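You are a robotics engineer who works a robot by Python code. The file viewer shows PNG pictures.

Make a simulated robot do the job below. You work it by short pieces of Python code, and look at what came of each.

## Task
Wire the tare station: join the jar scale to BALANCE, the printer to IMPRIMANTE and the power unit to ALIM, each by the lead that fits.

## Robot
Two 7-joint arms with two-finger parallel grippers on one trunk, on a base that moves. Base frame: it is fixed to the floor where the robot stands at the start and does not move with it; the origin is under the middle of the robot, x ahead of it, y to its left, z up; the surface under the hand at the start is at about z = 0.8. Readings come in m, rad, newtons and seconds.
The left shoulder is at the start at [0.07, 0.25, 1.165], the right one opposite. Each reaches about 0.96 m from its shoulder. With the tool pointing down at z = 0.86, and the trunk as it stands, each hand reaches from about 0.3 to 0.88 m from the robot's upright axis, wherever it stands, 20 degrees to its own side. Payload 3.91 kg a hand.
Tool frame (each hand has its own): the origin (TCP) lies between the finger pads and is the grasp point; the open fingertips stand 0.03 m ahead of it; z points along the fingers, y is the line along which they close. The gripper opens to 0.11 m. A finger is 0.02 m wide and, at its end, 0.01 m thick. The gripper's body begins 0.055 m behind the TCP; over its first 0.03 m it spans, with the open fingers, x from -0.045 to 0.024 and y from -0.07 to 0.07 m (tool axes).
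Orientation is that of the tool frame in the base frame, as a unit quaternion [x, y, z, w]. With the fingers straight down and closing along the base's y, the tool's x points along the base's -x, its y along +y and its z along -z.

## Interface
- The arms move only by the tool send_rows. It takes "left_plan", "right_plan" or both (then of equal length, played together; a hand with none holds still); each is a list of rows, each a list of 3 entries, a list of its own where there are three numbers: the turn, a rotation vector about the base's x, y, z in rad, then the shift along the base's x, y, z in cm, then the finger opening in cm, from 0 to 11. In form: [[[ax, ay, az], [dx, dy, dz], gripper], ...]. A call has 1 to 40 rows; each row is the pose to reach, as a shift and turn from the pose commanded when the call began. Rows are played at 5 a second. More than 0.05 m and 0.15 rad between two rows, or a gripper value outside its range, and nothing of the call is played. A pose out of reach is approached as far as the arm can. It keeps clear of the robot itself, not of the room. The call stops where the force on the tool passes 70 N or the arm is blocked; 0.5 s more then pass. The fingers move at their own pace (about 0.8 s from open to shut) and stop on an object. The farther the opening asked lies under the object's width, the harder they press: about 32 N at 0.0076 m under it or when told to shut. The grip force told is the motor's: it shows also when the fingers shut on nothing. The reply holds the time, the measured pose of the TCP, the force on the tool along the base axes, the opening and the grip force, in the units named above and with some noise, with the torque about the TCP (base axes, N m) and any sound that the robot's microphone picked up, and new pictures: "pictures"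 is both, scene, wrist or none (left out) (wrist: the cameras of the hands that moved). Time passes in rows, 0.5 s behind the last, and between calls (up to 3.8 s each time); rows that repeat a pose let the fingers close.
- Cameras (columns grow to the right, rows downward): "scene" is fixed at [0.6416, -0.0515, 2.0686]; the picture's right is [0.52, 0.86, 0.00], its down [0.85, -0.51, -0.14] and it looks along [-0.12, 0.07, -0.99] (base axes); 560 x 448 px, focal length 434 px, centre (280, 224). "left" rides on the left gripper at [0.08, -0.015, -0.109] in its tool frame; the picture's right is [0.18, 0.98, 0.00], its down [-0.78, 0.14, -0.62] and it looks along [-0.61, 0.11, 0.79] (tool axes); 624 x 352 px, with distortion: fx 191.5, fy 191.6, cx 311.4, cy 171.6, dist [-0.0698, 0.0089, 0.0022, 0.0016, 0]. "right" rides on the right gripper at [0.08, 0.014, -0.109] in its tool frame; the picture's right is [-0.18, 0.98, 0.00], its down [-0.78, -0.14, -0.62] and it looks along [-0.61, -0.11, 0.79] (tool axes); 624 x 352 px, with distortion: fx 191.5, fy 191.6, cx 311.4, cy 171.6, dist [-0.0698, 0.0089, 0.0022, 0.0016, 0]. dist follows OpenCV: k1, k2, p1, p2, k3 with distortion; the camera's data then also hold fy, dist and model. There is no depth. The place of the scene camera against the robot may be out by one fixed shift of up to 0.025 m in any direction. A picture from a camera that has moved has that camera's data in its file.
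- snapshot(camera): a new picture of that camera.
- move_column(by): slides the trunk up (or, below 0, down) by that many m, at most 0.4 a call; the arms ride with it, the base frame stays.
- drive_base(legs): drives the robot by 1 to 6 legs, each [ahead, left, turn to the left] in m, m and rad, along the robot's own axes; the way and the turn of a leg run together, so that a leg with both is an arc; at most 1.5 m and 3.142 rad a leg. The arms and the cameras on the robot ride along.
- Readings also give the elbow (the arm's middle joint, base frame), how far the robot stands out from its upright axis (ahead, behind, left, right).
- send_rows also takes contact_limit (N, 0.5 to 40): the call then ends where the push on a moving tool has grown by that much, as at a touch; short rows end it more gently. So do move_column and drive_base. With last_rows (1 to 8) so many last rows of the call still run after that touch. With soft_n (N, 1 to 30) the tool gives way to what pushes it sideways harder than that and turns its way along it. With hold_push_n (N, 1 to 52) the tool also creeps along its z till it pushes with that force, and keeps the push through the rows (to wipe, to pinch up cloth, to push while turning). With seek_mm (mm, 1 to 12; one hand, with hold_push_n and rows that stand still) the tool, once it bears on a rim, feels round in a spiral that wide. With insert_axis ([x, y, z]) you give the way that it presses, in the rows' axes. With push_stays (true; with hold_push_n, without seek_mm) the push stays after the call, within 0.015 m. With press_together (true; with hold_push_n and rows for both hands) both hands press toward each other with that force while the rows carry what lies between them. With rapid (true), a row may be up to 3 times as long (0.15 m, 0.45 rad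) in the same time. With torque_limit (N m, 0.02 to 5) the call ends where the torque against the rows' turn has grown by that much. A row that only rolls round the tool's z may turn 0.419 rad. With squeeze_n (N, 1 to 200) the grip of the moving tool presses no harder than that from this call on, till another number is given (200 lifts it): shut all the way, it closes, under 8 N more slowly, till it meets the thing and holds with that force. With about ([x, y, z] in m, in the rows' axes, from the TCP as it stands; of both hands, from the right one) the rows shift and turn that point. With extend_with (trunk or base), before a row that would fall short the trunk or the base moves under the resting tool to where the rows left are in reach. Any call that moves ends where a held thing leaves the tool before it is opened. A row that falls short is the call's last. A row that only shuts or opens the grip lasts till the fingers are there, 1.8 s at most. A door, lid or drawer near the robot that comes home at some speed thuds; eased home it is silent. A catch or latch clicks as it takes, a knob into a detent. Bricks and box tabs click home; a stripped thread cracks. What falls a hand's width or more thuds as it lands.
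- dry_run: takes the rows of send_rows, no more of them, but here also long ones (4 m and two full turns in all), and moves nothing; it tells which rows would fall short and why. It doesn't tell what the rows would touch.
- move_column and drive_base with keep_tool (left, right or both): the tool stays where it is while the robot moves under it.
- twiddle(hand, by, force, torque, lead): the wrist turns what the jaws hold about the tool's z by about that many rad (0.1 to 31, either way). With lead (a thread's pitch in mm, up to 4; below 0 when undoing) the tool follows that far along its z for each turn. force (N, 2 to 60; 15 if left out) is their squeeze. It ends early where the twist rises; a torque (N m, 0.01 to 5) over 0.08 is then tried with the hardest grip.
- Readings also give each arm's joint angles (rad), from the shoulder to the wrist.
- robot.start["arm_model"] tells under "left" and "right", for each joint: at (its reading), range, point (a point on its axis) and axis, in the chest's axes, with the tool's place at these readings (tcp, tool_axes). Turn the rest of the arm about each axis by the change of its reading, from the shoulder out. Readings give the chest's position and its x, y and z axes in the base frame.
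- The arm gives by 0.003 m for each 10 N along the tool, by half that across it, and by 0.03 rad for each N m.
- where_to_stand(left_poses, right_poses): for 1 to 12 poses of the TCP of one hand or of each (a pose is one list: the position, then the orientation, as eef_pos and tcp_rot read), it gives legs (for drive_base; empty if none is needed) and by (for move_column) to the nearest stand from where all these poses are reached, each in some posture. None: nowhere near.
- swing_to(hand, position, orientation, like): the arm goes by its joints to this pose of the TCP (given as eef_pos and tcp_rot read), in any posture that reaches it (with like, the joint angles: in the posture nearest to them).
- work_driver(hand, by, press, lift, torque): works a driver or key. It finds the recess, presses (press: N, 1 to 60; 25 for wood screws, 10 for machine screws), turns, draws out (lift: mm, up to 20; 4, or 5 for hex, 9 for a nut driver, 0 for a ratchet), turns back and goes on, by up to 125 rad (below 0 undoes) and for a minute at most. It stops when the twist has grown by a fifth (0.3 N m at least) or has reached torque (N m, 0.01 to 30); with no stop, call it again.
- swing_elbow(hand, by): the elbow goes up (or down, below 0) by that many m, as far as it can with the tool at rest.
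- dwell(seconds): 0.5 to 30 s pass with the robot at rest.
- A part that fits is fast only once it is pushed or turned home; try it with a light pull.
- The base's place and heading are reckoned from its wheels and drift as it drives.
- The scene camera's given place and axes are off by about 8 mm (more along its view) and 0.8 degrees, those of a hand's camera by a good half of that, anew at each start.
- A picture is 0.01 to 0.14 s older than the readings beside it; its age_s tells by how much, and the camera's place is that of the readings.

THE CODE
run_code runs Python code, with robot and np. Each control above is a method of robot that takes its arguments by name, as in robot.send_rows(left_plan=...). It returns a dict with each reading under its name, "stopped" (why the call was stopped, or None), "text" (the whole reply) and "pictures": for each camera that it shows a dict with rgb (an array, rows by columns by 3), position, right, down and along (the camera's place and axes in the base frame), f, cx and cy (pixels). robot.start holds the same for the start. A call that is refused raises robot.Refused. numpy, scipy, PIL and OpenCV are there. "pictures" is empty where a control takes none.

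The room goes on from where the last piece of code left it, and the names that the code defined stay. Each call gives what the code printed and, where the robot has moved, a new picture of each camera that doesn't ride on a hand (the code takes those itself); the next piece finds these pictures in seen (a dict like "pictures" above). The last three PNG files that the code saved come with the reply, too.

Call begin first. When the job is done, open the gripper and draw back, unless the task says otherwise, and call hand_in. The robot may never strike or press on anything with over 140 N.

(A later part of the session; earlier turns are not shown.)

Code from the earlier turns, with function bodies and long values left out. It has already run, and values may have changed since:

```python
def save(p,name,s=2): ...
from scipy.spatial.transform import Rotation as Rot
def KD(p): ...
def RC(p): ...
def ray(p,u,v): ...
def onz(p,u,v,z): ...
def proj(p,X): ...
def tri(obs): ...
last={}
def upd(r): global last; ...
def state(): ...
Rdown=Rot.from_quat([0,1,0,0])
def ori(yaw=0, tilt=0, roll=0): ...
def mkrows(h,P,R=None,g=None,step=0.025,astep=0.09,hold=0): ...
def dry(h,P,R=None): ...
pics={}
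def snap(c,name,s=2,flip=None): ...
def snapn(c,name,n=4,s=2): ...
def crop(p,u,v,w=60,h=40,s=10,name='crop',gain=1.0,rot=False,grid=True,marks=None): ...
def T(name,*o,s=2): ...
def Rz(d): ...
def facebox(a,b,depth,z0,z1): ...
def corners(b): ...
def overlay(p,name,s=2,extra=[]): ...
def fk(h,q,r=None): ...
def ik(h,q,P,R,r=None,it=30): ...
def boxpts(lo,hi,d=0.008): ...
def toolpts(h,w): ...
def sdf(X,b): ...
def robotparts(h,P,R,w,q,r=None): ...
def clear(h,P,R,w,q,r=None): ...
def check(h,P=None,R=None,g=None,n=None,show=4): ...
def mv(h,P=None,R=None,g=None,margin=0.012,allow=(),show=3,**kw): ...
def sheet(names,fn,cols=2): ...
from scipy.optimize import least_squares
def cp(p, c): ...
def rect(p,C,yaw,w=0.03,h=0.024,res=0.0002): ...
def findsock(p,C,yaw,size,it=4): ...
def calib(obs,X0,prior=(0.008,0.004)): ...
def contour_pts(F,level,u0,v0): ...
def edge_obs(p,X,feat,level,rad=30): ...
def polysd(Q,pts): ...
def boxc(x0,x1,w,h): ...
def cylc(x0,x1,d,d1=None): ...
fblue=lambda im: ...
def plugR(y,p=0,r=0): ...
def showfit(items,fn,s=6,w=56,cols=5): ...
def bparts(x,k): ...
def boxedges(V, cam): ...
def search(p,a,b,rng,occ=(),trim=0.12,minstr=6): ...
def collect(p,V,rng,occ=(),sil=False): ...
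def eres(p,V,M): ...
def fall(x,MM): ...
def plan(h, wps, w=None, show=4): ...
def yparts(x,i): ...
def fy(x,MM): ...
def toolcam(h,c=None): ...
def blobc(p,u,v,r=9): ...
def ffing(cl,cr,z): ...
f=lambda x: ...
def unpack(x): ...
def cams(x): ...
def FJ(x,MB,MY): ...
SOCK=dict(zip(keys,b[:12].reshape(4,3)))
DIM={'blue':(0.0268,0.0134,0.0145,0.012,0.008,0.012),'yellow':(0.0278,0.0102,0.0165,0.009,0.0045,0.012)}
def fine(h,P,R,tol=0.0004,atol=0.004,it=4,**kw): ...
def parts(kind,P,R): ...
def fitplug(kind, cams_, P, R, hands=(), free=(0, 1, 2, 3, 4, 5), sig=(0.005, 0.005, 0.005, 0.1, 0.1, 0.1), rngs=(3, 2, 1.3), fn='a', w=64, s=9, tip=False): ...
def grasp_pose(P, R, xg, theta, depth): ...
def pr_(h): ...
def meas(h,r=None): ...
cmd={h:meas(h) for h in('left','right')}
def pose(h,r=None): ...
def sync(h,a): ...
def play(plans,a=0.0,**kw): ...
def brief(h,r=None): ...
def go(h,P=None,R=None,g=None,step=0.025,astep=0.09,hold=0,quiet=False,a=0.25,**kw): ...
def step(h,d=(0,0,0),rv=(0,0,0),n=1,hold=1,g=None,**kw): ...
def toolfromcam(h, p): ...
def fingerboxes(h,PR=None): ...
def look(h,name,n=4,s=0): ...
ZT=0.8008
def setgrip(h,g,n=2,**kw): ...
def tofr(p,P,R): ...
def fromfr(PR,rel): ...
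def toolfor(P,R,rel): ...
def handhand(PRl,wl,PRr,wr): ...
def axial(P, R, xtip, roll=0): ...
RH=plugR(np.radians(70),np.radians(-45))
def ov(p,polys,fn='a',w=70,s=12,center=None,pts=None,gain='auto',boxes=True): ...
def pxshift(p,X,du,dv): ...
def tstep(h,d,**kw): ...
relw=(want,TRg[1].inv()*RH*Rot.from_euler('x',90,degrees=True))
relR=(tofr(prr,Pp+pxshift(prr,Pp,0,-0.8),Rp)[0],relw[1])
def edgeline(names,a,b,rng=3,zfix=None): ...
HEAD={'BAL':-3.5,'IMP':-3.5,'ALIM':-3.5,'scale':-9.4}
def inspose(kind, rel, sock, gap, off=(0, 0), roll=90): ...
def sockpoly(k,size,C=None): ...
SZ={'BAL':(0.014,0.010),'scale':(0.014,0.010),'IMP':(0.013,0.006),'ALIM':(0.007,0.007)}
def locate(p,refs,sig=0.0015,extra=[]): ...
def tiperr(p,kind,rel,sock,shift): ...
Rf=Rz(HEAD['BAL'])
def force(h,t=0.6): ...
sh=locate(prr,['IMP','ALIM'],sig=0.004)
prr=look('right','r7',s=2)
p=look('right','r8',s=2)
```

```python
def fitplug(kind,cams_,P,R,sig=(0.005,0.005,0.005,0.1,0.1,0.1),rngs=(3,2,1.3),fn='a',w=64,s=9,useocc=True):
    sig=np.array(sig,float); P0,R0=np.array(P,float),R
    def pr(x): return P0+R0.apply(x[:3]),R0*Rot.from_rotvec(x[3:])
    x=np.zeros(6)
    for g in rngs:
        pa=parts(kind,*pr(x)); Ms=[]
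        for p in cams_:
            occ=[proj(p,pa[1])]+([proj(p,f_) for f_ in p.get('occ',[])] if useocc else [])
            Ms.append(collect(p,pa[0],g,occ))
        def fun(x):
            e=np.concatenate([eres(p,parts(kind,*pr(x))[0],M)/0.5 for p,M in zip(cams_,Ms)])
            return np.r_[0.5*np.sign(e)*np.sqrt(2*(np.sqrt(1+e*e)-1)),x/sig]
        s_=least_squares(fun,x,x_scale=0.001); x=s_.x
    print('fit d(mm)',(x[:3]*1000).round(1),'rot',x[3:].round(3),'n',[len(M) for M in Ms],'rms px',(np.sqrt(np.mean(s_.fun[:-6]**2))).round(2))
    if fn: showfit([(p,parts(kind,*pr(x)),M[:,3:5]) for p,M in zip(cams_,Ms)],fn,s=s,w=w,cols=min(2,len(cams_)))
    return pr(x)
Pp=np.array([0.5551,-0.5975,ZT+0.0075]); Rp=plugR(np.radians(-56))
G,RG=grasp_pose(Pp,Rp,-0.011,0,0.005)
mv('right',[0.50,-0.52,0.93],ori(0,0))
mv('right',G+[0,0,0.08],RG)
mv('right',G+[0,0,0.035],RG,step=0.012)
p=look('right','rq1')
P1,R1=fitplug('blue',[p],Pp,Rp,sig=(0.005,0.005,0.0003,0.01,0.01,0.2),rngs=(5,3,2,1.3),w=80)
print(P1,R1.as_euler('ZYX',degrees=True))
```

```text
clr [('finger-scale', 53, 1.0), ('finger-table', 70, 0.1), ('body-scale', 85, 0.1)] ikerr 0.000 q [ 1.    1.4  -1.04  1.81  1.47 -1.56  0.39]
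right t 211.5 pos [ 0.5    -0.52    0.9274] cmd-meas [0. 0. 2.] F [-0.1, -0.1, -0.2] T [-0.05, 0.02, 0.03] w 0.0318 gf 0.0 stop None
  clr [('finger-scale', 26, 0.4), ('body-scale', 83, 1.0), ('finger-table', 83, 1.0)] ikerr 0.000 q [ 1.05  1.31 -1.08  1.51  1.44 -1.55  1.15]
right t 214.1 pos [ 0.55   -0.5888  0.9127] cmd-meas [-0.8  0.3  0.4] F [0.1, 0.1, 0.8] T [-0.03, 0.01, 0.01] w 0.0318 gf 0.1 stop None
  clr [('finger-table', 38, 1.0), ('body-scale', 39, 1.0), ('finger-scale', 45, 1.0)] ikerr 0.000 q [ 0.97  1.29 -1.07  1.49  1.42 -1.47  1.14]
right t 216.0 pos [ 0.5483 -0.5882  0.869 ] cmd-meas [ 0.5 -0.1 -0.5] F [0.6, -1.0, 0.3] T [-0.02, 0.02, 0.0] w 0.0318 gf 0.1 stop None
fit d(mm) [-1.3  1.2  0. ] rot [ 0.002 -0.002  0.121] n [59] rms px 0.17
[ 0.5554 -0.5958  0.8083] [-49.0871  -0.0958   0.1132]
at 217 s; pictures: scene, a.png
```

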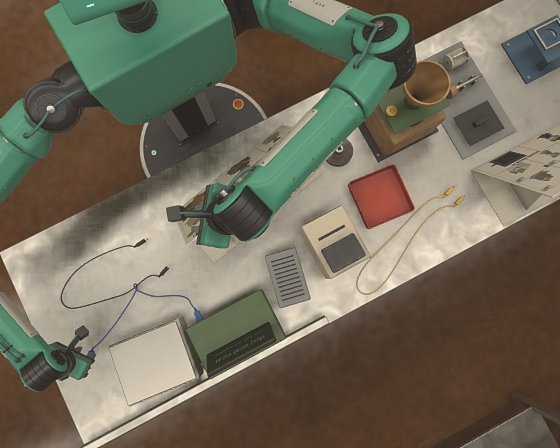

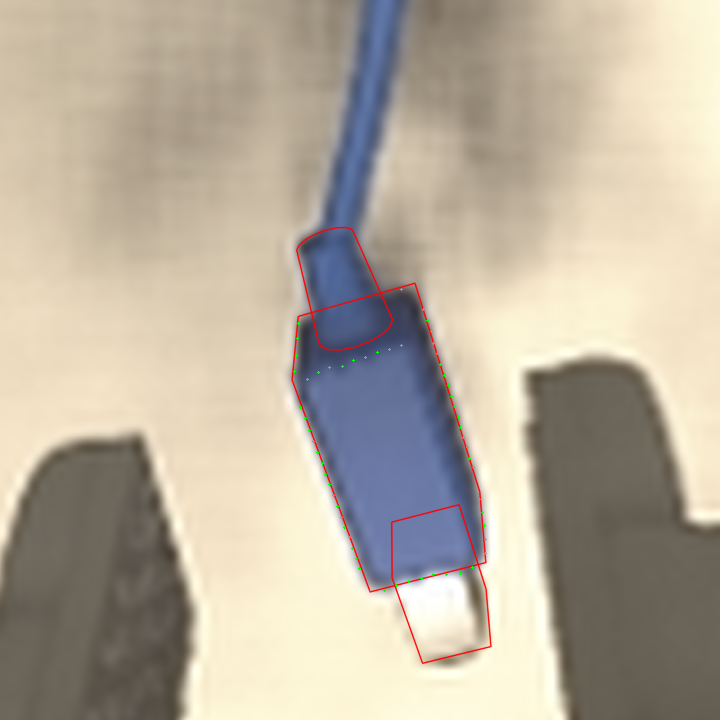

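```python
DIM['blue']=(0.0265,0.013,0.015,0.011,0.008,0.0117)
def flatR(R): return plugR(R.as_euler('ZYX')[0])
def pick(h,kind,P,R,xg,depth,name,theta=0,margin=0.002):
    G,RG=grasp_pose(P,R,xg,theta,depth)
    mv(h,G+[0,0,0.015],RG,step=0.008,margin=margin,a=0.1)
    mv(h,G+[0,0,0.003],RG,step=0.004,margin=margin,contact_limit=4,a=0.1)
    p=look(h,name); P2,R2=fitplug(kind,[p],P,R,sig=(0.004,0.004,0.0008,0.01,0.01,0.1),w=70,fn='a')
    G2,RG2=grasp_pose(P2,flatR(R2),xg,theta,depth); d=G2-p['tool'][0]; print('trim',(d*1000).round(1),(RG2*p['tool'][1].inv()).as_rotvec().round(3))
    step(h,d,n=3,hold=1,contact_limit=4); brief(h)
    return RG.inv().apply(P-G),RG.inv()*R
rel=pick('right','blue',P1,flatR(R1),-0.011,0.0055,'rq2')
setgrip('right',1.9,2);setgrip('right',0,4); brief('right')
step('right',[-0.005,0.006,0.04],n=4); brief('right')
p=look('right','rq3')
P3,R3=fitplug('blue',[p],*fromfr(p['tool'],rel),sig=(0.003,0.0003,0.0007,0.005,0.01,0.005),w=70,fn='b')
rel=tofr(p,P3,R3); print(rel[0],(rel[1]*Rdown).as_rotvec())
```

```text
clr [('body-scale', 18, 1.0), ('finger-table', 18, 1.0), ('finger-scale', 43, 1.0)] ikerr 0.000 q [ 0.93  1.28 -1.08  1.48  1.41 -1.43  1.02]
right t 217.6 pos [ 0.5489 -0.588   0.8481] cmd-meas [-0.7  0.5 -0.3] F [0.1, 0.5, 0.2] T [0.02, -0.02, -0.02] w 0.0318 gf 0.0 stop None
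  clr [('finger-table', 6, 1.0), ('body-scale', 8, 1.0), ('finger-scale', 43, 1.0)] ikerr 0.000 q [ 0.93  1.27 -1.11  1.46  1.41 -1.4   1.02]
right t 218.9 pos [ 0.5474 -0.5868  0.8349] cmd-meas [ 0.7 -0.6  0.8] F [-0.3, 0.1, -0.5] T [-0.04, 0.01, -0.01] w 0.0318 gf 0.1 stop None
fit d(mm) [ 0.2 -2.   0.4] rot [ 0.003 -0.003  0.001] n [70] rms px 0.26
trim [ 0.2 -1.2 -2.3] [ 0.003 -0.004  0.005]
right t 220.3 pos [ 0.5478 -0.5887  0.8334] cmd-meas [0.5 0.1 0.1] F [0.4, -0.5, 0.0] T [-0.02, 0.0, 0.04] w 0.0318 gf 0.1 stop None
right t 222.7 pos [ 0.5482 -0.5889  0.8322] cmd-meas [0.1 0.3 1.3] F [0.4, 0.3, -0.2] T [-0.03, 0.0, 0.01] w 0.013 gf 32.2 stop None
right t 223.9 pos [ 0.5437 -0.5815  0.873 ] cmd-meas [-0.4 -1.1  0.5] F [-0.1, -0.6, 0.9] T [0.0, 0.0, -0.02] w 0.0129 gf 32.0 stop None
fit d(mm) [ 0.7 -0.   0. ] rot [-0.  0.  0.] n [27] rms px 0.3
[-0.0117 -0.      0.0245] [ 0.      0.0003 -0.0001]
at 225 s; pictures: scene, a.png, b.png
```

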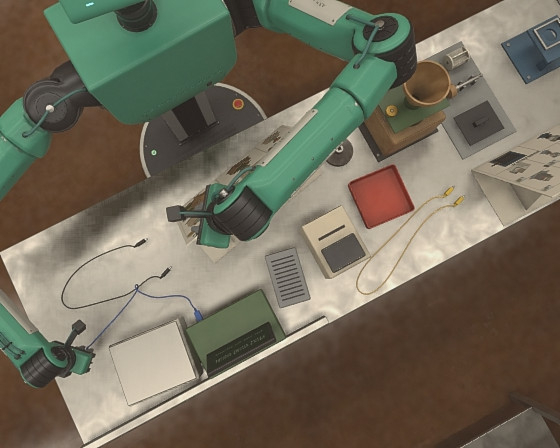

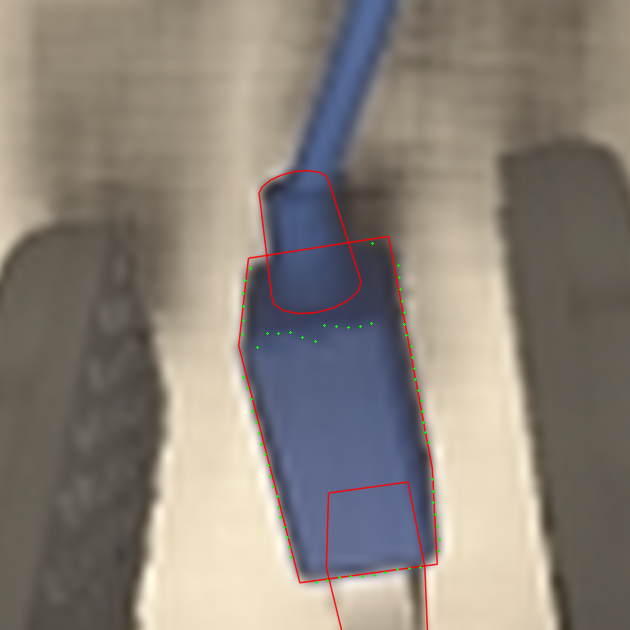

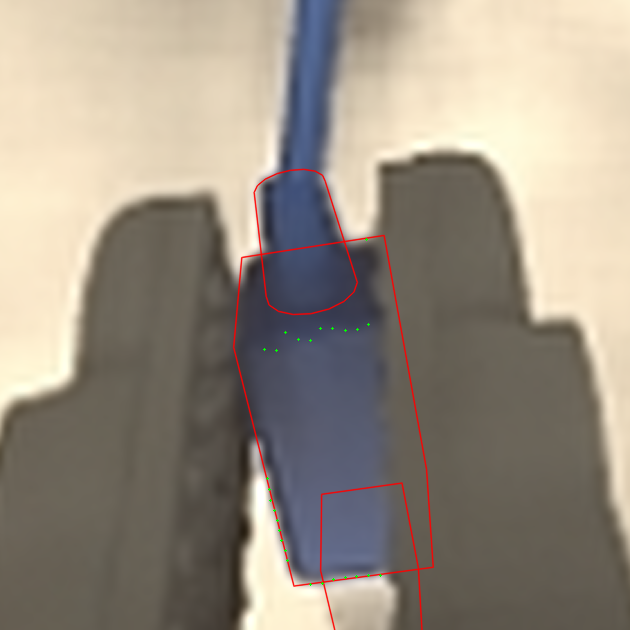

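```python
PH=np.array([0.43,-0.375,1.015])
TR=toolfor(PH,RH,rel); TLa=axial(PH,RH,0.06)
mv('right',[0.505,-0.52,0.92],ori(-25,5),step=0.012)
mv('right',[0.46,-0.45,0.96],ori(25,25),step=0.012)
mv('right',*TR,step=0.012)
p=look('right','rq4',s=2)
plan('left',[([0.48,-0.24,1.19],ori(60,-40)),TLa,axial(PH,RH,0.005),axial(PH,RH,0.005,-90)],w=0.03)
```

```text
clr [('finger-scale', 30, 0.8), ('body-scale', 48, 0.1), ('finger-table', 49, 0.1)] ikerr 0.000 q [ 0.97  1.41 -1.06  1.84  1.4  -1.46  0.85]
right t 226.5 pos [ 0.5045 -0.5195  0.9197] cmd-meas [ 0.4 -0.4  0.2] F [0.1, -0.4, -0.3] T [0.03, 0.01, 0.02] w 0.0129 gf 32.3 stop None
  clr [('finger-scale', 41, 0.1), ('finger-table', 91, 0.1), ('body-scale', 97, 0.1)] ikerr 0.000 q [ 0.92  1.67 -1.06  2.17  1.49 -0.99  0.1 ]
right t 229.1 pos [ 0.4607 -0.4503  0.9605] cmd-meas [-0.5  0.2 -0.4] F [-0.2, -0.4, 0.1] T [0.0, 0.01, -0.01] w 0.013 gf 32.1 stop None
  clr [('finger-scale', 101, 0.1), ('finger-table', 133, 0.1), ('body-scale', 155, 0.1)] ikerr 0.000 q [ 1.03  1.75 -1.12  2.12  2.29 -0.98 -1.09]
right t 231.7 pos [ 0.4215 -0.3999  1.0233] cmd-meas [-0.2  0.7  0.6] F [0.9, 0.5, 0.8] T [-0.02, -0.04, 0.0] w 0.013 gf 32.5 stop None
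[ 0.48 -0.24  1.19] [('finger-sign', 103, 0.7), ('body-sign', 138, 1.0), ('upper-sign', 163, 1.0), ('finger-gusset', 170, 0.2)] e0.000 [ 2.01 -0.02 -1.69  1.33 -0.58  1.08 -0.91]
[ 0.4518 -0.3152  1.0786] [('body-sign', 59, 1.0), ('finger-sign', 96, 0.8), ('wrist-sign', 103, 1.0), ('fore-sign', 106, 1.0)] e0.000 [ 1.91 -0.15 -1.82  1.41 -0.66  0.68 -0.75]
[ 0.4385 -0.3517  1.0397] [('body-sign', 59, 0.2), ('fore-sign', 68, 1.0), ('wrist-sign', 70, 1.0), ('finger-sign', 102, 0.2)] e0.000 [ 1.86 -0.25 -1.86  1.34 -0.68  0.63 -0.74]
[ 0.4385 -0.3517  1.0397] [('body-sign', 38, 0.6), ('fore-sign', 62, 1.0), ('upper-sign', 63, 1.0), ('wrist-sign', 71, 0.0)] e0.000 [ 1.67 -0.22 -1.64  1.33 -1.08  0.79 -2.11]
at 232 s; pictures: scene, rq4.png
```

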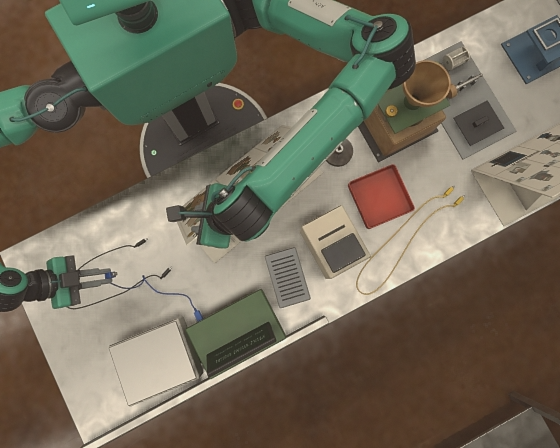

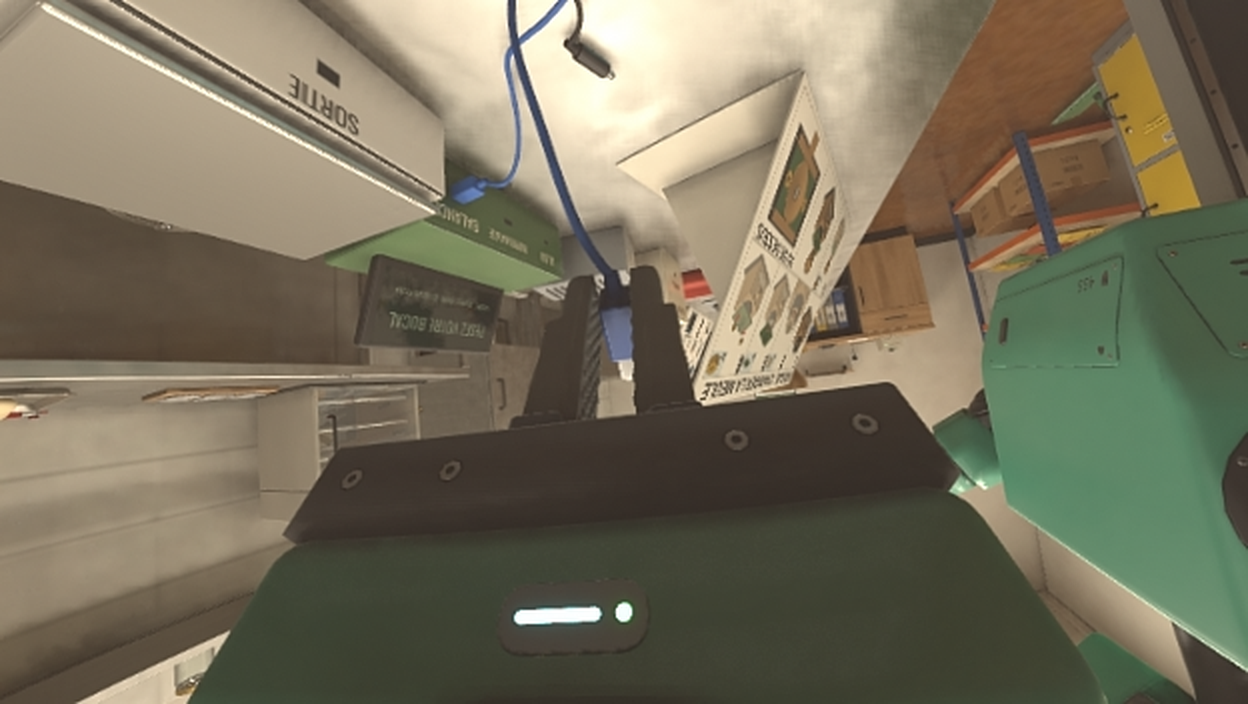

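```python
mv('left',[0.48,-0.24,1.19],ori(60,-40),g=3)
mv('left',*TLa,step=0.015)
mv('left',*axial(PH,RH,0.024),step=0.01,hold=1)
def seeplug(hA,hB,kind,relA,name,fn='a'):
    # hA holds the plug; hB looks at it
    pB=look(hB,name); Pp,Rp=fromfr(cmd[hA],relA); Pp=Pp+(pB['tool'][0]-cmd[hB][0])
    pB['occ']=[]
    P_,R_=fitplug(kind,[pB],Pp,Rp,sig=(0.0008,0.003,0.003,0.003,0.003,0.003),rngs=(3,2,1.3),fn=None)
    pa=parts(kind,P_,R_); ov(pB,[pa[0],pa[2]],fn,w=60,s=12)
    r_=tofr(pB,P_,R_); print('plug in',hB,r_[0]); return r_
rl=seeplug('right','left','blue',rel,'lq1')
```

```text
clr [('finger-sign', 103, 0.7), ('body-sign', 138, 1.0), ('upper-sign', 163, 1.0)] ikerr 0.000 q [ 2.01 -0.02 -1.69  1.33 -0.58  1.08 -0.91]
left t 234.0 pos [ 0.4806 -0.2388  1.1924] cmd-meas [-0.5 -0.9 -1.8] F [-0.1, -0.7, 0.1] T [0.01, -0.01, 0.01] w 0.0301 gf 0.1 stop None
  clr [('body-sign', 59, 1.0), ('finger-sign', 96, 0.8), ('wrist-sign', 103, 1.0)] ikerr 0.000 q [ 1.9  -0.15 -1.81  1.41 -0.69  0.68 -0.73]
left t 236.4 pos [ 0.4508 -0.3151  1.0781] cmd-meas [ 0.7 -0.1  0.4] F [-0.3, 0.1, 0.2] T [0.04, 0.0, 0.01] w 0.0301 gf 0.0 stop None
  clr [('body-sign', 60, 0.3), ('fore-sign', 80, 1.0), ('wrist-sign', 80, 1.0)] ikerr 0.000 q [ 1.87 -0.21 -1.83  1.36 -0.7   0.65 -0.73]
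left t 237.6 pos [ 0.4425 -0.3396  1.0524] cmd-meas [0.4 0.4 0.6] F [0.1, -0.3, 0.2] T [0.0, -0.02, 0.0] w 0.0301 gf 0.2 stop None
fit d(mm) [ 0.1 -0.9  0.3] rot [-0. -0.  0.] n [48] rms px 0.32
plug in left [ 0.0006 -0.001   0.0539]
at 238 s; pictures: scene, a.png
```

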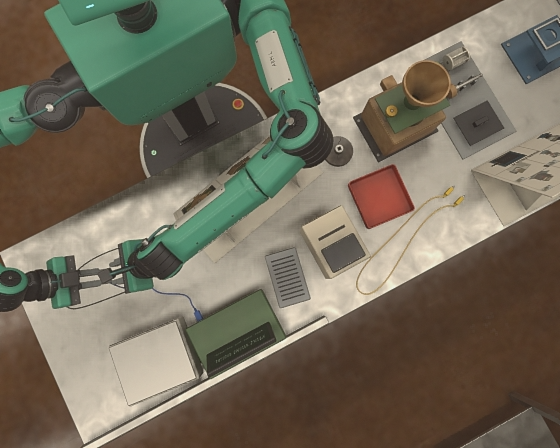

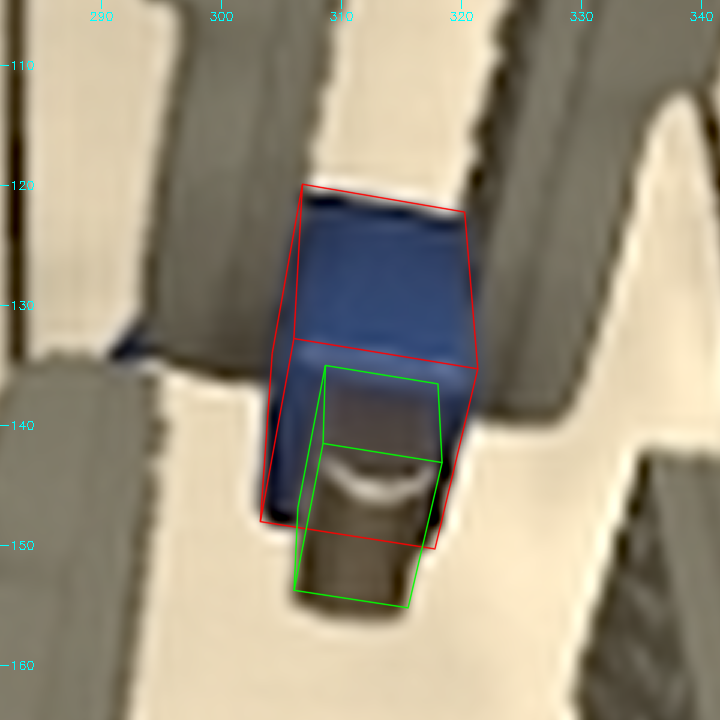

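```python
tstep('left',rl[0]-[0,0,0.0345],n=5,hold=1,contact_limit=4); brief('left')
rl=seeplug('right','left','blue',rel,'lq2')
tstep('left',(rl[0]-[0,0,0.0345])*[0.5,0.8,0.5],hold=1)
setgrip('left',1.8,2); setgrip('left',0,4); brief('left');brief('right')
assert last['left_width']>0.011
setgrip('right',3.6,4); brief('left')
PHe,_=fromfr(cmd['right'],rel)
TRg=grasp_pose(PHe,RH,-0.013,25,0.009); TRb=(TRg[0]+RH.apply([-0.008,0,0]),TRg[1])
step('right',RH.apply([-0.008,0,0]),n=2,contact_limit=5)
mv('right',*TRb,step=0.006,astep=0.07,a=0)
P0,R0_=cmd['left']; ax=RH.apply([1,0,0])
mv('left',P0,Rot.from_rotvec(-ax*np.pi/4)*R0_,a=0)
mv('left',P0,Rot.from_rotvec(-ax*np.pi/2)*R0_,a=0,hold=1); check('left')
relL=(np.array([0,0,0.0345]),Rot.from_matrix([[0,0,1],[0,1,0],[-1,0,0]]))
def seeplug2(hA,hB,kind,relA,name,fn='a',sig=(0.001,0.002,0.002,0.003,0.003,0.003)):
    # hA (axial) holds the plug; hB looks from behind it
    pB=look(hB,name); Pp,Rp=fromfr(cmd[hA],relA); Pp=Pp+(pB['tool'][0]-cmd[hB][0])
    pB['occ']=pB['occ']+fingerboxes(hA,(cmd[hA][0]+pB['tool'][0]-cmd[hB][0],cmd[hA][1]))[(0 if (cmd[hA][1].apply([0,-1,0])@cmd[hB][1].apply([0,0,-1]))>0 else 2):][:1]
    P_,R_=fitplug(kind,[pB],Pp,Rp,sig=sig,rngs=(3,2,1.3),fn=None)
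    pa=parts(kind,P_,R_); ov(pB,[pa[0],pB['occ'][-1]],fn,w=60,s=12)
    r_=tofr(pB,P_,R_); print('plug in',hB,r_[0]); return r_
rr=seeplug2('left','right','blue',relL,'rq5','b')
```

```text
left t 239.4 pos [ 0.4388 -0.3527  1.0407] cmd-meas [ 0.3 -0.1 -1. ] F [0.1, -0.5, -0.7] T [-0.01, 0.02, 0.03] w 0.0301 gf 0.1 stop None
fit d(mm) [ 0.  -0.9  0.6] rot [-0. -0. -0.] n [56] rms px 0.31
plug in left [ 0.0002 -0.0001  0.0345]
left t 242.4 pos [ 0.4376 -0.3534  1.0404] cmd-meas [ 1.5  0.5 -0.7] F [1.0, -1.8, 0.3] T [-0.01, 0.01, 0.01] w 0.0133 gf 31.9 stop None
right t 242.4 pos [ 0.4215 -0.3999  1.0231] cmd-meas [-0.2  0.7  0.8] F [-0.7, 0.5, 0.3] T [0.01, -0.02, 0.01] w 0.013 gf 31.5 stop None
left t 243.6 pos [ 0.4374 -0.3534  1.0404] cmd-meas [ 1.7  0.5 -0.7] F [0.5, 0.3, -0.2] T [0.03, -0.02, 0.03] w 0.0133 gf 32.8 stop None
  clr [('cam-table', 140, 1.0), ('body-scale', 153, 1.0), ('finger-scale', 161, 1.0)] ikerr 0.000 q [ 1.2   1.78 -1.51  2.02  2.86 -0.91 -1.69]
right t 246.3 pos [ 0.4179 -0.4072  1.0086] cmd-meas [ 0.3 -0.5 -1.4] F [0.8, -0.1, -0.1] T [0.0, 0.0, -0.01] w 0.0359 gf 0.0 stop None
  clr [('body-sign', 41, 1.0), ('fore-sign', 65, 1.0), ('wrist-sign', 72, 0.1)] ikerr 0.000 q [ 1.76 -0.23 -1.74  1.33 -0.92  0.71 -1.4 ]
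left t 248.5 pos [ 0.4382 -0.3532  1.0392] cmd-meas [0.9 0.3 0.5] F [0.2, -1.3, 0.5] T [0.01, 0.03, -0.02] w 0.0133 gf 31.8 stop None
  clr [('body-sign', 39, 0.2), ('fore-sign', 62, 1.0), ('upper-sign', 64, 1.0)] ikerr 0.000 q [ 1.66 -0.22 -1.64  1.33 -1.09  0.79 -2.12]
left t 250.7 pos [ 0.4379 -0.3528  1.0398] cmd-meas [ 1.2 -0.1 -0.1] F [0.0, -0.6, -0.2] T [0.0, -0.02, 0.01] w 0.0133 gf 32.6 stop None
  clr [('body-sign', 39, 1.0), ('upper-sign', 61, 1.0), ('fore-sign', 62, 1.0), ('wrist-sign', 78, 1.0)] ikerr 0.000 q [ 1.65 -0.22 -1.64  1.33 -1.1   0.8  -2.11]
fit d(mm) [0.  1.3 0.4] rot [-0.  0.  0.] n [45] rms px 0.5
plug in right [-0.0188 -0.0003  0.0306]
at 251 s; pictures: scene, a.png, b.png
```

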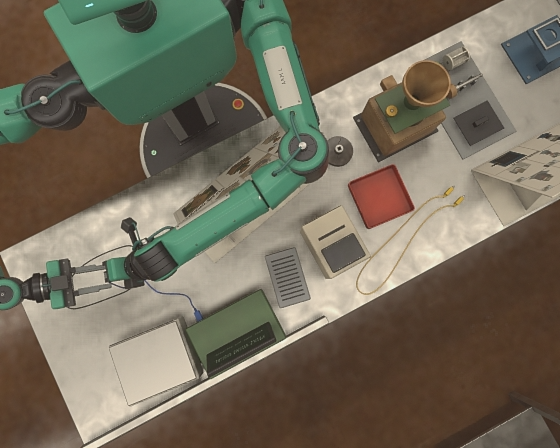

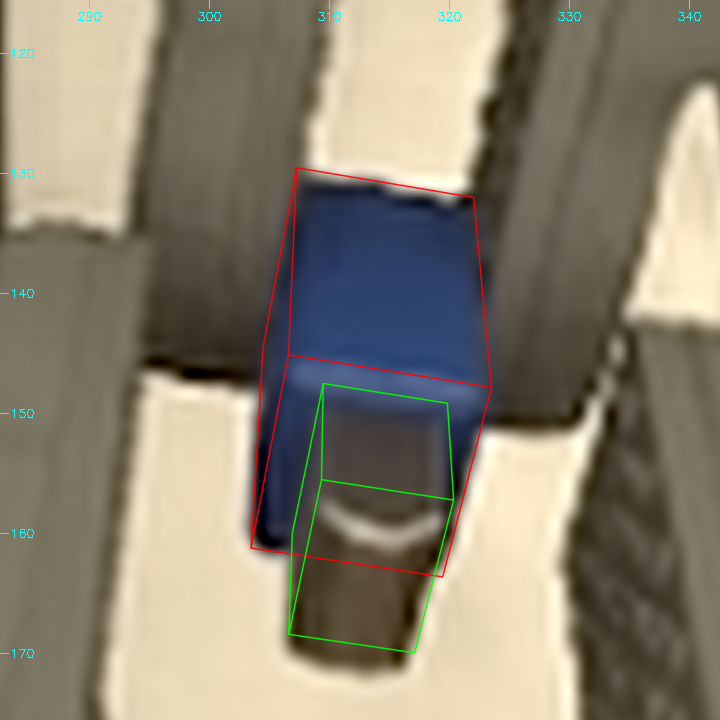

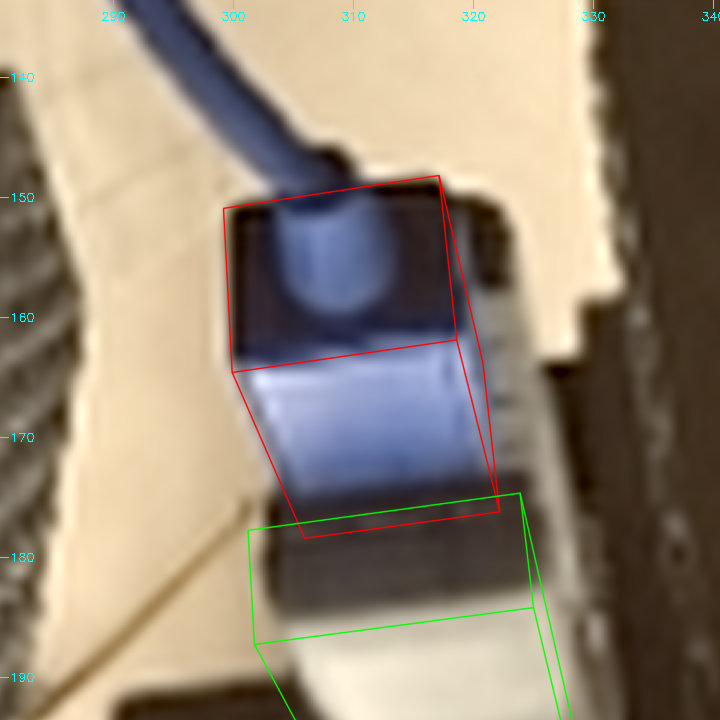

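```python
want=np.array([-0.0116,0,0.0265])
tstep('right',rr[0]-want,n=3,hold=1,contact_limit=4)
rr=seeplug2('left','right','blue',relL,'rq6','b')
tstep('right',(rr[0]-want)*[0,0.8,0],hold=1)
setgrip('right',2.0,2); setgrip('right',0,4); brief('right');brief('left')
assert last['right_width']>0.011
setgrip('left',3.2,4)
tstep('left',[0,0,-0.028],n=4,contact_limit=5); tstep('left',[0,0,-0.06],n=4)
mv('left',[0.47,-0.10,1.22],ori(50,-30))
prr=look('right','rq7')
relR2=(rr[0]*[1,0,1],rr[1])
P3,R3=fitplug('blue',[prr],*fromfr(prr['tool'],relR2),sig=(0.0008,0.002,0.0002,0.003,0.003,0.01),fn=None)
relR2=tofr(prr,P3,R3); print(relR2[0],relR2[1].as_matrix().round(3),relR[0])
pa=parts('blue',P3,R3); ov(prr,[pa[0],pa[2]],'a',w=60,s=12)
```

```text
fit d(mm) [-0.2  2.   0.6] rot [-0.  0. -0.] n [46] rms px 0.38
plug in right [-0.0111  0.0002  0.0271]
right t 255.3 pos [ 0.4205 -0.4019  1.0125] cmd-meas [0.  0.1 0. ] F [-1.2, 2.0, 0.2] T [-0.03, -0.05, 0.02] w 0.0148 gf 31.3 stop None
left t 255.3 pos [ 0.4381 -0.3529  1.0396] cmd-meas [ 1.  -0.   0.1] F [1.2, -1.5, -0.4] T [0.03, 0.0, 0.05] w 0.0133 gf 32.0 stop None
  clr [('body-sign', 34, 0.0), ('finger-sign', 52, 0.4), ('upper-sign', 95, 0.0)] ikerr 0.000 q [ 2.13  0.23 -1.72  1.54 -0.57  1.3  -1.06]
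left t 262.9 pos [ 0.4702 -0.1012  1.2197] cmd-meas [-0.2  0.9  0.2] F [0.5, 0.4, -0.3] T [0.01, 0.01, 0.0] w 0.0318 gf 0.1 stop None
fit d(mm) [ 0.5 -0.3  0.1] rot [-0.    -0.     0.007] n [29] rms px 0.42
[-0.0116  0.0001  0.027 ] [[-0.902  0.431  0.002]
 [ 0.004  0.004  1.   ]
 [ 0.431  0.902 -0.005]] [-0.0112  0.0001  0.0269]
at 263 s; pictures: scene, b.png, a.png
```

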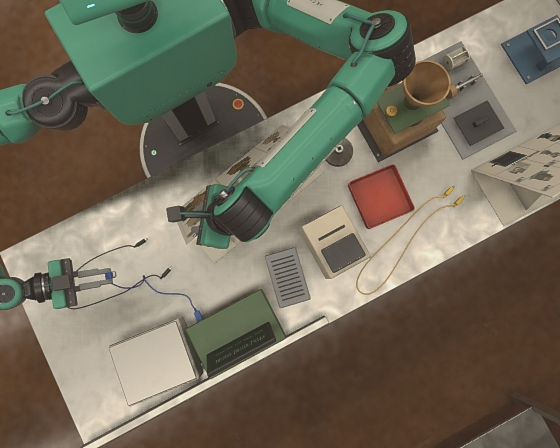

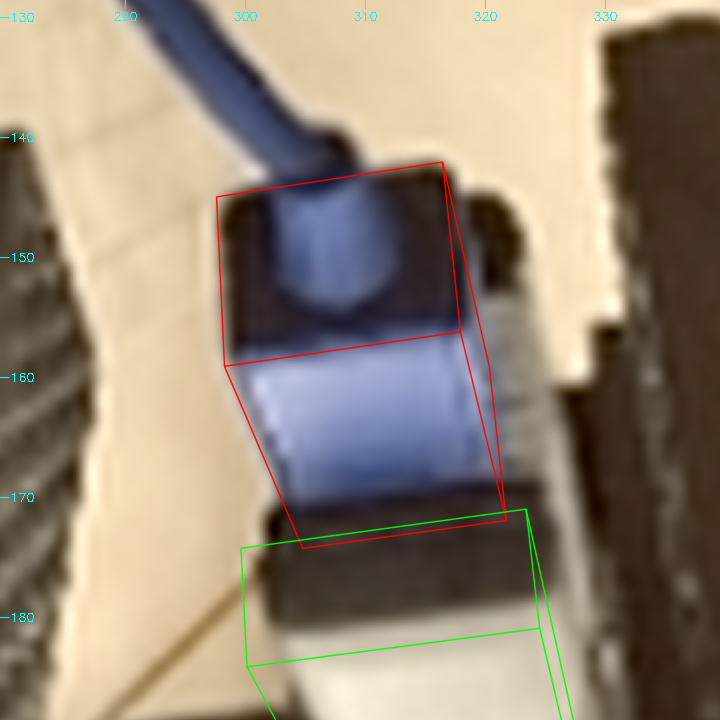

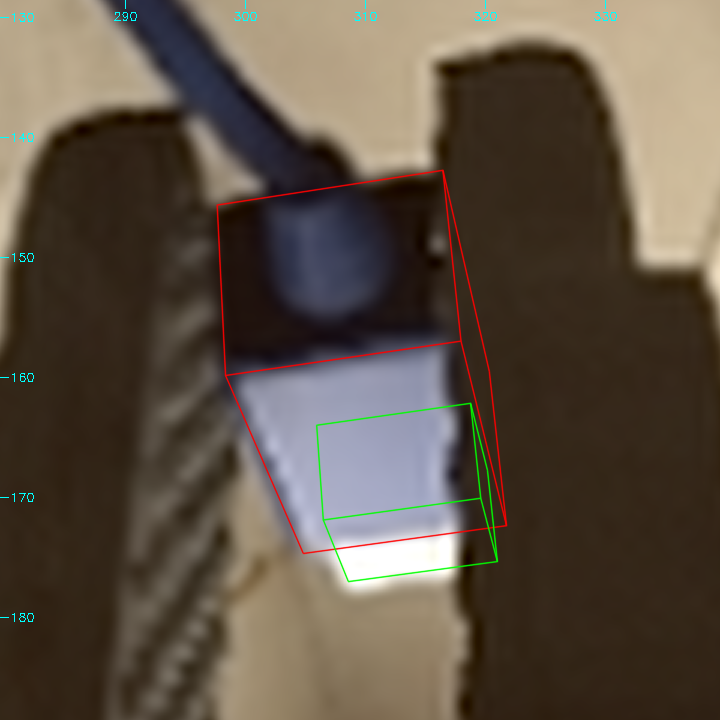

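```python
relR=(relR2[0],relw[1])
SOCK['scale']=np.array([0.5782,-0.4166,0.840])
TI=inspose('blue',relR,'scale',0.016,(-0.003,-0.007))
wps=[([0.46,-0.41,0.96],ori(35,45)),([0.495,-0.41,0.91],ori(0,28)),TI]
plan('right',wps+[inspose('blue',relR,'scale',-0.011)])
for P,R in wps: mv('right',P,R,step=0.012,margin=0.01)
prr=look('right','rs1',s=2)
pa=parts('blue',*fromfr(prr['tool'],relR))
ov(prr,[pa[0],pa[2],sockpoly('scale',(0.014,0.010))],'a',w=60,s=14,center=pa[2].mean(0))
```

```text
[ 0.46 -0.41  0.96] [('finger-scale', 102, 1.0), ('finger-table', 132, 1.0), ('body-scale', 143, 1.0), ('cam-table', 145, 0.1)] e0.000 [ 0.8   1.76 -1.1   2.24  1.63 -0.48 -0.18]
[ 0.495 -0.41   0.91 ] [('finger-scale', 56, 1.0), ('finger-table', 79, 1.0), ('body-scale', 112, 1.0), ('finger-term', 136, 1.0)] e0.000 [ 0.82  1.46 -1.03  2.22  1.01 -1.11  0.86]
[ 0.5163 -0.4095  0.8526] [('finger-table', 21, 1.0), ('finger-scale', 39, 1.0), ('body-scale', 56, 1.0), ('body-table', 92, 1.0)] e0.000 [ 0.77  1.32 -1.07  2.1   0.9  -1.17  1.02]
[ 0.5434 -0.411   0.8596] [('finger-scale', 12, 1.0), ('finger-table', 24, 0.3), ('body-scale', 45, 1.0), ('body-term', 92, 1.0)] e0.000 [ 0.81  1.27 -1.06  2.03  0.93 -1.2   0.97]
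  clr [('finger-scale', 102, 1.0), ('finger-table', 132, 1.0), ('body-scale', 143, 1.0)] ikerr 0.000 q [ 0.8   1.76 -1.1   2.24  1.63 -0.48 -0.18]
right t 265.6 pos [ 0.4608 -0.4092  0.9611] cmd-meas [-0.6 -0.6 -0.8] F [0.2, 0.3, -0.2] T [0.03, 0.01, 0.02] w 0.0148 gf 32.1 stop None
  clr [('finger-scale', 56, 1.0), ('finger-table', 79, 1.0), ('body-scale', 112, 1.0)] ikerr 0.000 q [ 0.82  1.46 -1.03  2.22  1.01 -1.11  0.86]
right t 267.6 pos [ 0.4944 -0.4105  0.9095] cmd-meas [0.5 0.4 0.4] F [-0.1, 0.8, -0.4] T [0.01, 0.03, -0.01] w 0.0148 gf 32.2 stop None
  clr [('finger-table', 21, 1.0), ('finger-scale', 39, 1.0), ('body-scale', 56, 1.0)] ikerr 0.000 q [ 0.76  1.32 -1.06  2.1   0.89 -1.17  1.02]
right t 269.1 pos [ 0.5162 -0.4088  0.8517] cmd-meas [ 0.1 -0.5  0.7] F [-0.2, -0.8, -0.3] T [0.01, 0.02, 0.03] w 0.0148 gf 32.1 stop None
at 270 s; pictures: scene, rs1.png, a.png
```

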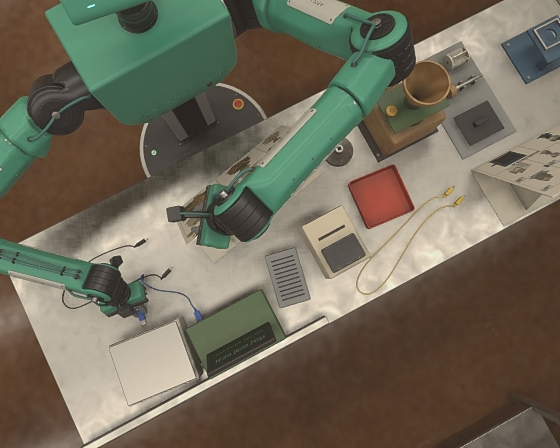

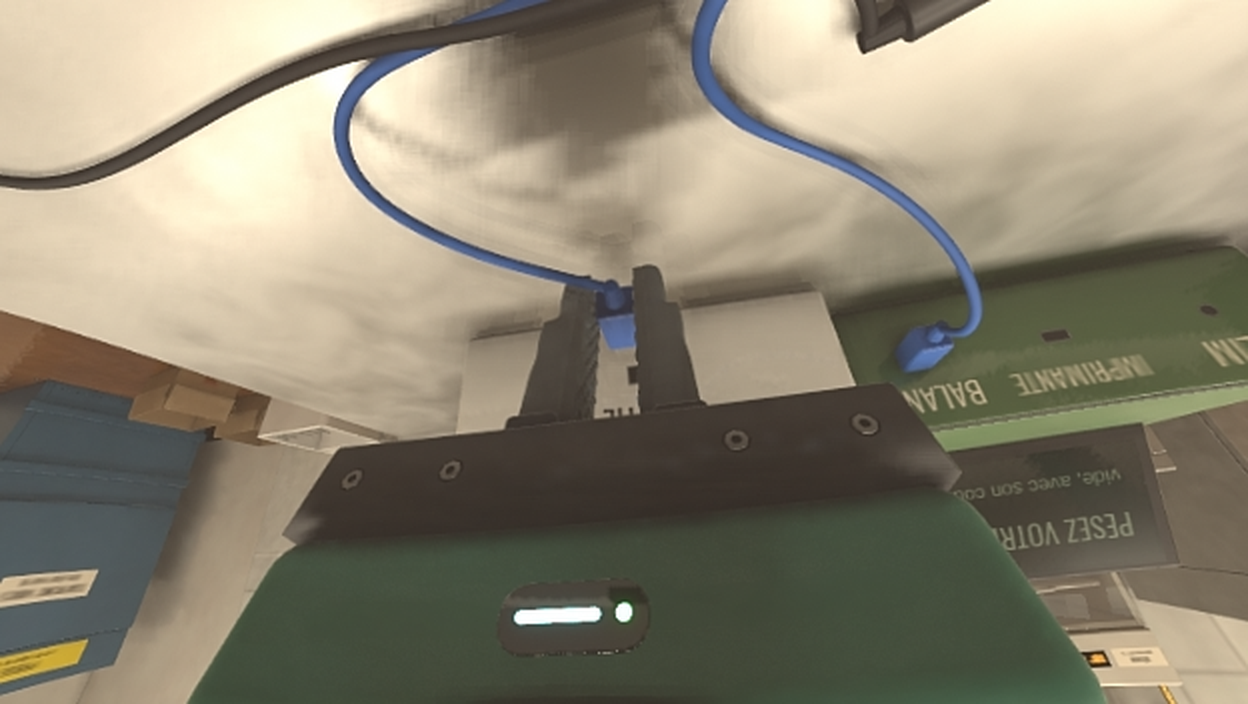

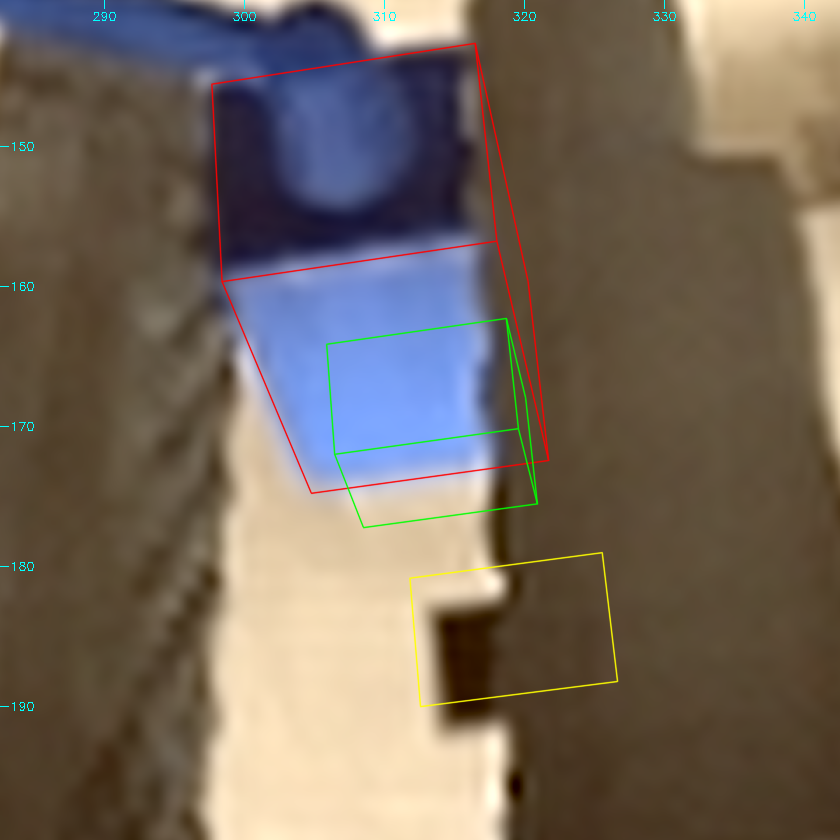

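```python
Rf=Rz(HEAD['scale'])
step('right',Rf.apply([0,0.013,0]),n=2,hold=1)
p2=look('right','rs2')
V=['ri1c','ri2c','ri3c','ri4c','ri5c','ri8c','rs2c']
OB=[]
for n in V:
    for k in('IMP','ALIM','scale'):
        uv,sz,_=findsock(pics[n],SOCK[k],HEAD[k],SZ[k]); OB.append((n,k,uv))
def fb(x):
    r=[]
    for n,k,uv in OB:
        X=(x[:3] if k=='scale' else SOCK[k])+x[3+3*V.index(n):6+3*V.index(n)]
        r.append((proj(pics[n],X)[0]-uv)/0.25)
    return np.r_[np.ravel(r),x[3:]/0.0015]
s=least_squares(fb,np.r_[SOCK['scale'],np.zeros(21)],x_scale=0.001); print(s.x[:3],np.sqrt(np.diag(np.linalg.inv(s.jac.T@s.jac)))[:3]);print((s.x[3:]*1000).reshape(-1,3).round(1));print((s.fun[:42]*.25).reshape(-1,6).round(2))
SOCK['scale']=s.x[:3].copy(); sh=s.x[-3:]
e=tiperr(p2,'blue',relR,'scale',sh)
ov(p2,[sockpoly('scale',(0.014,0.010),SOCK['scale']+sh)],'a',w=60,s=10)
```

```text
[ 0.5807 -0.4163  0.8398] [0.0007 0.001  0.0005]
[[-0.8  0.4 -0.9]
 [-1.3 -1.2 -0.3]
 [-1.1 -1.5 -0. ]
 [-0.2 -0.7 -1.4]
 [-1.  -1.6 -0.7]
 [ 0.1 -2.1  0. ]
 [-0.9 -0.8 -0.3]]
[[ 0.1  -0.02 -0.1  -0.08 -0.01  0.13]
 [ 0.01 -0.1  -0.01 -0.16  0.05  0.26]
 [ 0.11 -0.02 -0.08  0.02  0.    0.01]
 [ 0.07 -0.01 -0.03  0.08 -0.02 -0.04]
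 [-0.03  0.11  0.05  0.15  0.02 -0.22]
 [ 0.01 -0.06  0.03  0.17  0.01 -0.11]
 [ 0.32 -0.04 -0.22  0.07 -0.05 -0.01]]
 tip vs socket mm (fwd,left,up) [-18.5  11.   -7.3] axis [ 1.    -0.001 -0.003] wide [-0.001 -1.     0.003]
at 271 s; pictures: scene, a.png
```

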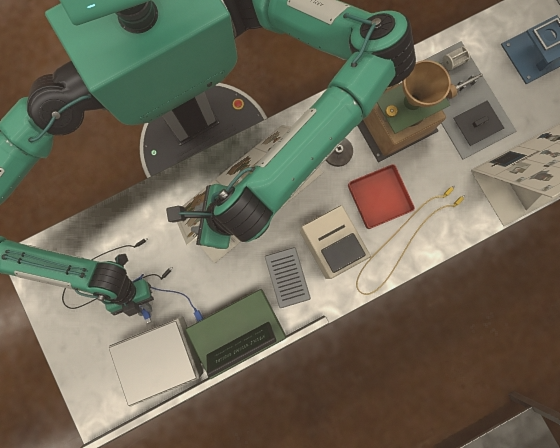

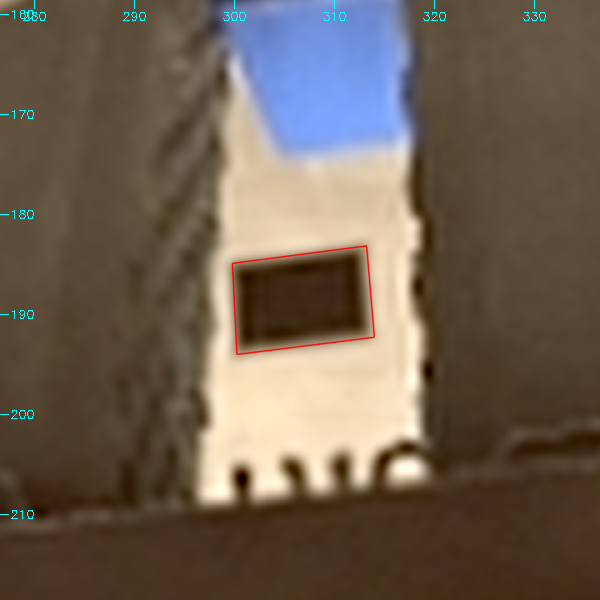

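```python
def facept(p,k,shift,uv):
    n=Rz(HEAD[k]).apply([1,0,0]); d=ray(p,*uv); return p['position']+d*((SOCK[k]+shift-p['position'])@n)/(d@n)-shift
def refsegs(p,k,shift,segs,rng=4):
    # segs: ((left0,up0),(left1,up1)) on the face; snapped to the edges seen in the reference picture
    out=[];Rk=Rz(HEAD[k])
    for a,b in segs:
        A=SOCK[k]+Rk.apply([0,*a]);B=SOCK[k]+Rk.apply([0,*b]); R_=search(p,A+shift,B+shift,rng,trim=0.02,minstr=4)
        X=np.array([facept(p,k,shift,Q) for f,Q,n in R_]); f=np.array([r[0] for r in R_]); ok=np.ones(len(f),bool)
        for _ in range(3):
            co=np.polyfit(f[ok],X[ok],1); d=np.linalg.norm(X-(f[:,None]*co[0]+co[1]),axis=1); ok=d<max(0.0003,2*np.median(d))
        out.append((co[1],co[0]+co[1])); print('  seg',len(f),ok.sum(),(Rk.inv().apply(out[-1][0]-SOCK[k])*1000).round(1),(Rk.inv().apply(out[-1][1]-SOCK[k])*1000).round(1))
    return out
def track(p,segs,shift0,pts=[],sig=0.002):
    x=np.array(shift0,float)
    for g in (3,2,1.3):
        O=[]
        for A,B in segs:
            R_=search(p,A+x,B+x,g,occ=[proj(p,f_) for f_ in p['occ']],trim=0.02,minstr=4)
            if R_: O.append((A,B,np.array([[f,*Q,*nn] for f,Q,nn in R_])))
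        def fun(y):
            e=[((proj(p,A+y+M[:,:1]*(B-A))-M[:,1:3])*M[:,3:5]).sum(1)/0.4 for A,B,M in O]
            e=[np.sign(a)*np.sqrt(np.log1p(a*a))*2/np.sqrt(len(a)) for a in e]
            return np.concatenate(e+[(proj(p,X+y)[0]-uv)/0.25 for X,uv in pts]+[(y-shift0)/sig])
        s_=least_squares(fun,x,x_scale=0.001); x=s_.x
    print(' track shift mm',(x*1000).round(1),'sd',(np.sqrt(np.diag(np.linalg.inv(s_.jac.T@s_.jac)))*1000).round(1),'n',[len(M) for _,_,M in O],'cost',round(s_.cost,1))
    return x
SEG={}
SEG['scale']=refsegs(p2,'scale',sh,[((0.094,-0.033),(0.094,0.01)),((-0.094,-0.033),(-0.094,0.01)),((0.035,-0.038),(0.085,-0.038)),((-0.085,-0.038),(-0.055,-0.038))])
ov(p2,[sockpoly('scale',(0.014,0.010),SOCK['scale']+sh)]+[np.array([A,B,B,A])+sh for A,B in SEG['scale']],'b',w=220,s=4)
step('right',Rf.apply(np.array([-0.005,0,0])-e),n=4,hold=2,contact_limit=4); brief('right')
prr=look('right','rs3'); sh=track(prr,SEG['scale'],sh); e=tiperr(prr,'blue',relR,'scale',sh)
pa=parts('blue',*fromfr(prr['tool'],relR))
ov(prr,[pa[2],sockpoly('scale',(0.014,0.010),SOCK['scale']+sh)],'a',w=40,s=16)
```

```text
seg 2 2 [ -0.   96.4 -33.5] [-0.  97.6  9.3]
  seg 23 18 [ -0.  -98.1 -34.2] [  0.  -98.7   8.9]
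  seg 31 29 [ -0.   34.9 -34.2] [ -0.   84.5 -34.3]
  seg 16 16 [ -0.  -84.  -34.1] [  0.  -54.2 -34.1]
right t 272.5 pos [ 0.5304 -0.4091  0.8614] cmd-meas [-0.4 -0.5 -1.8] F [0.2, -0.4, -0.2] T [0.03, -0.02, -0.01] w 0.0147 gf 31.7 stop None
 track shift mm [-1.2  0.1 -0.3] sd [0.3 0.2 0.3] n [26, 23, 32, 17] cost 2.3
 tip vs socket mm (fwd,left,up) [-4.  -2.2  0.2] axis [ 1.     0.    -0.004] wide [ 0.    -1.     0.002]
at 273 s; pictures: scene, b.png, a.png
```

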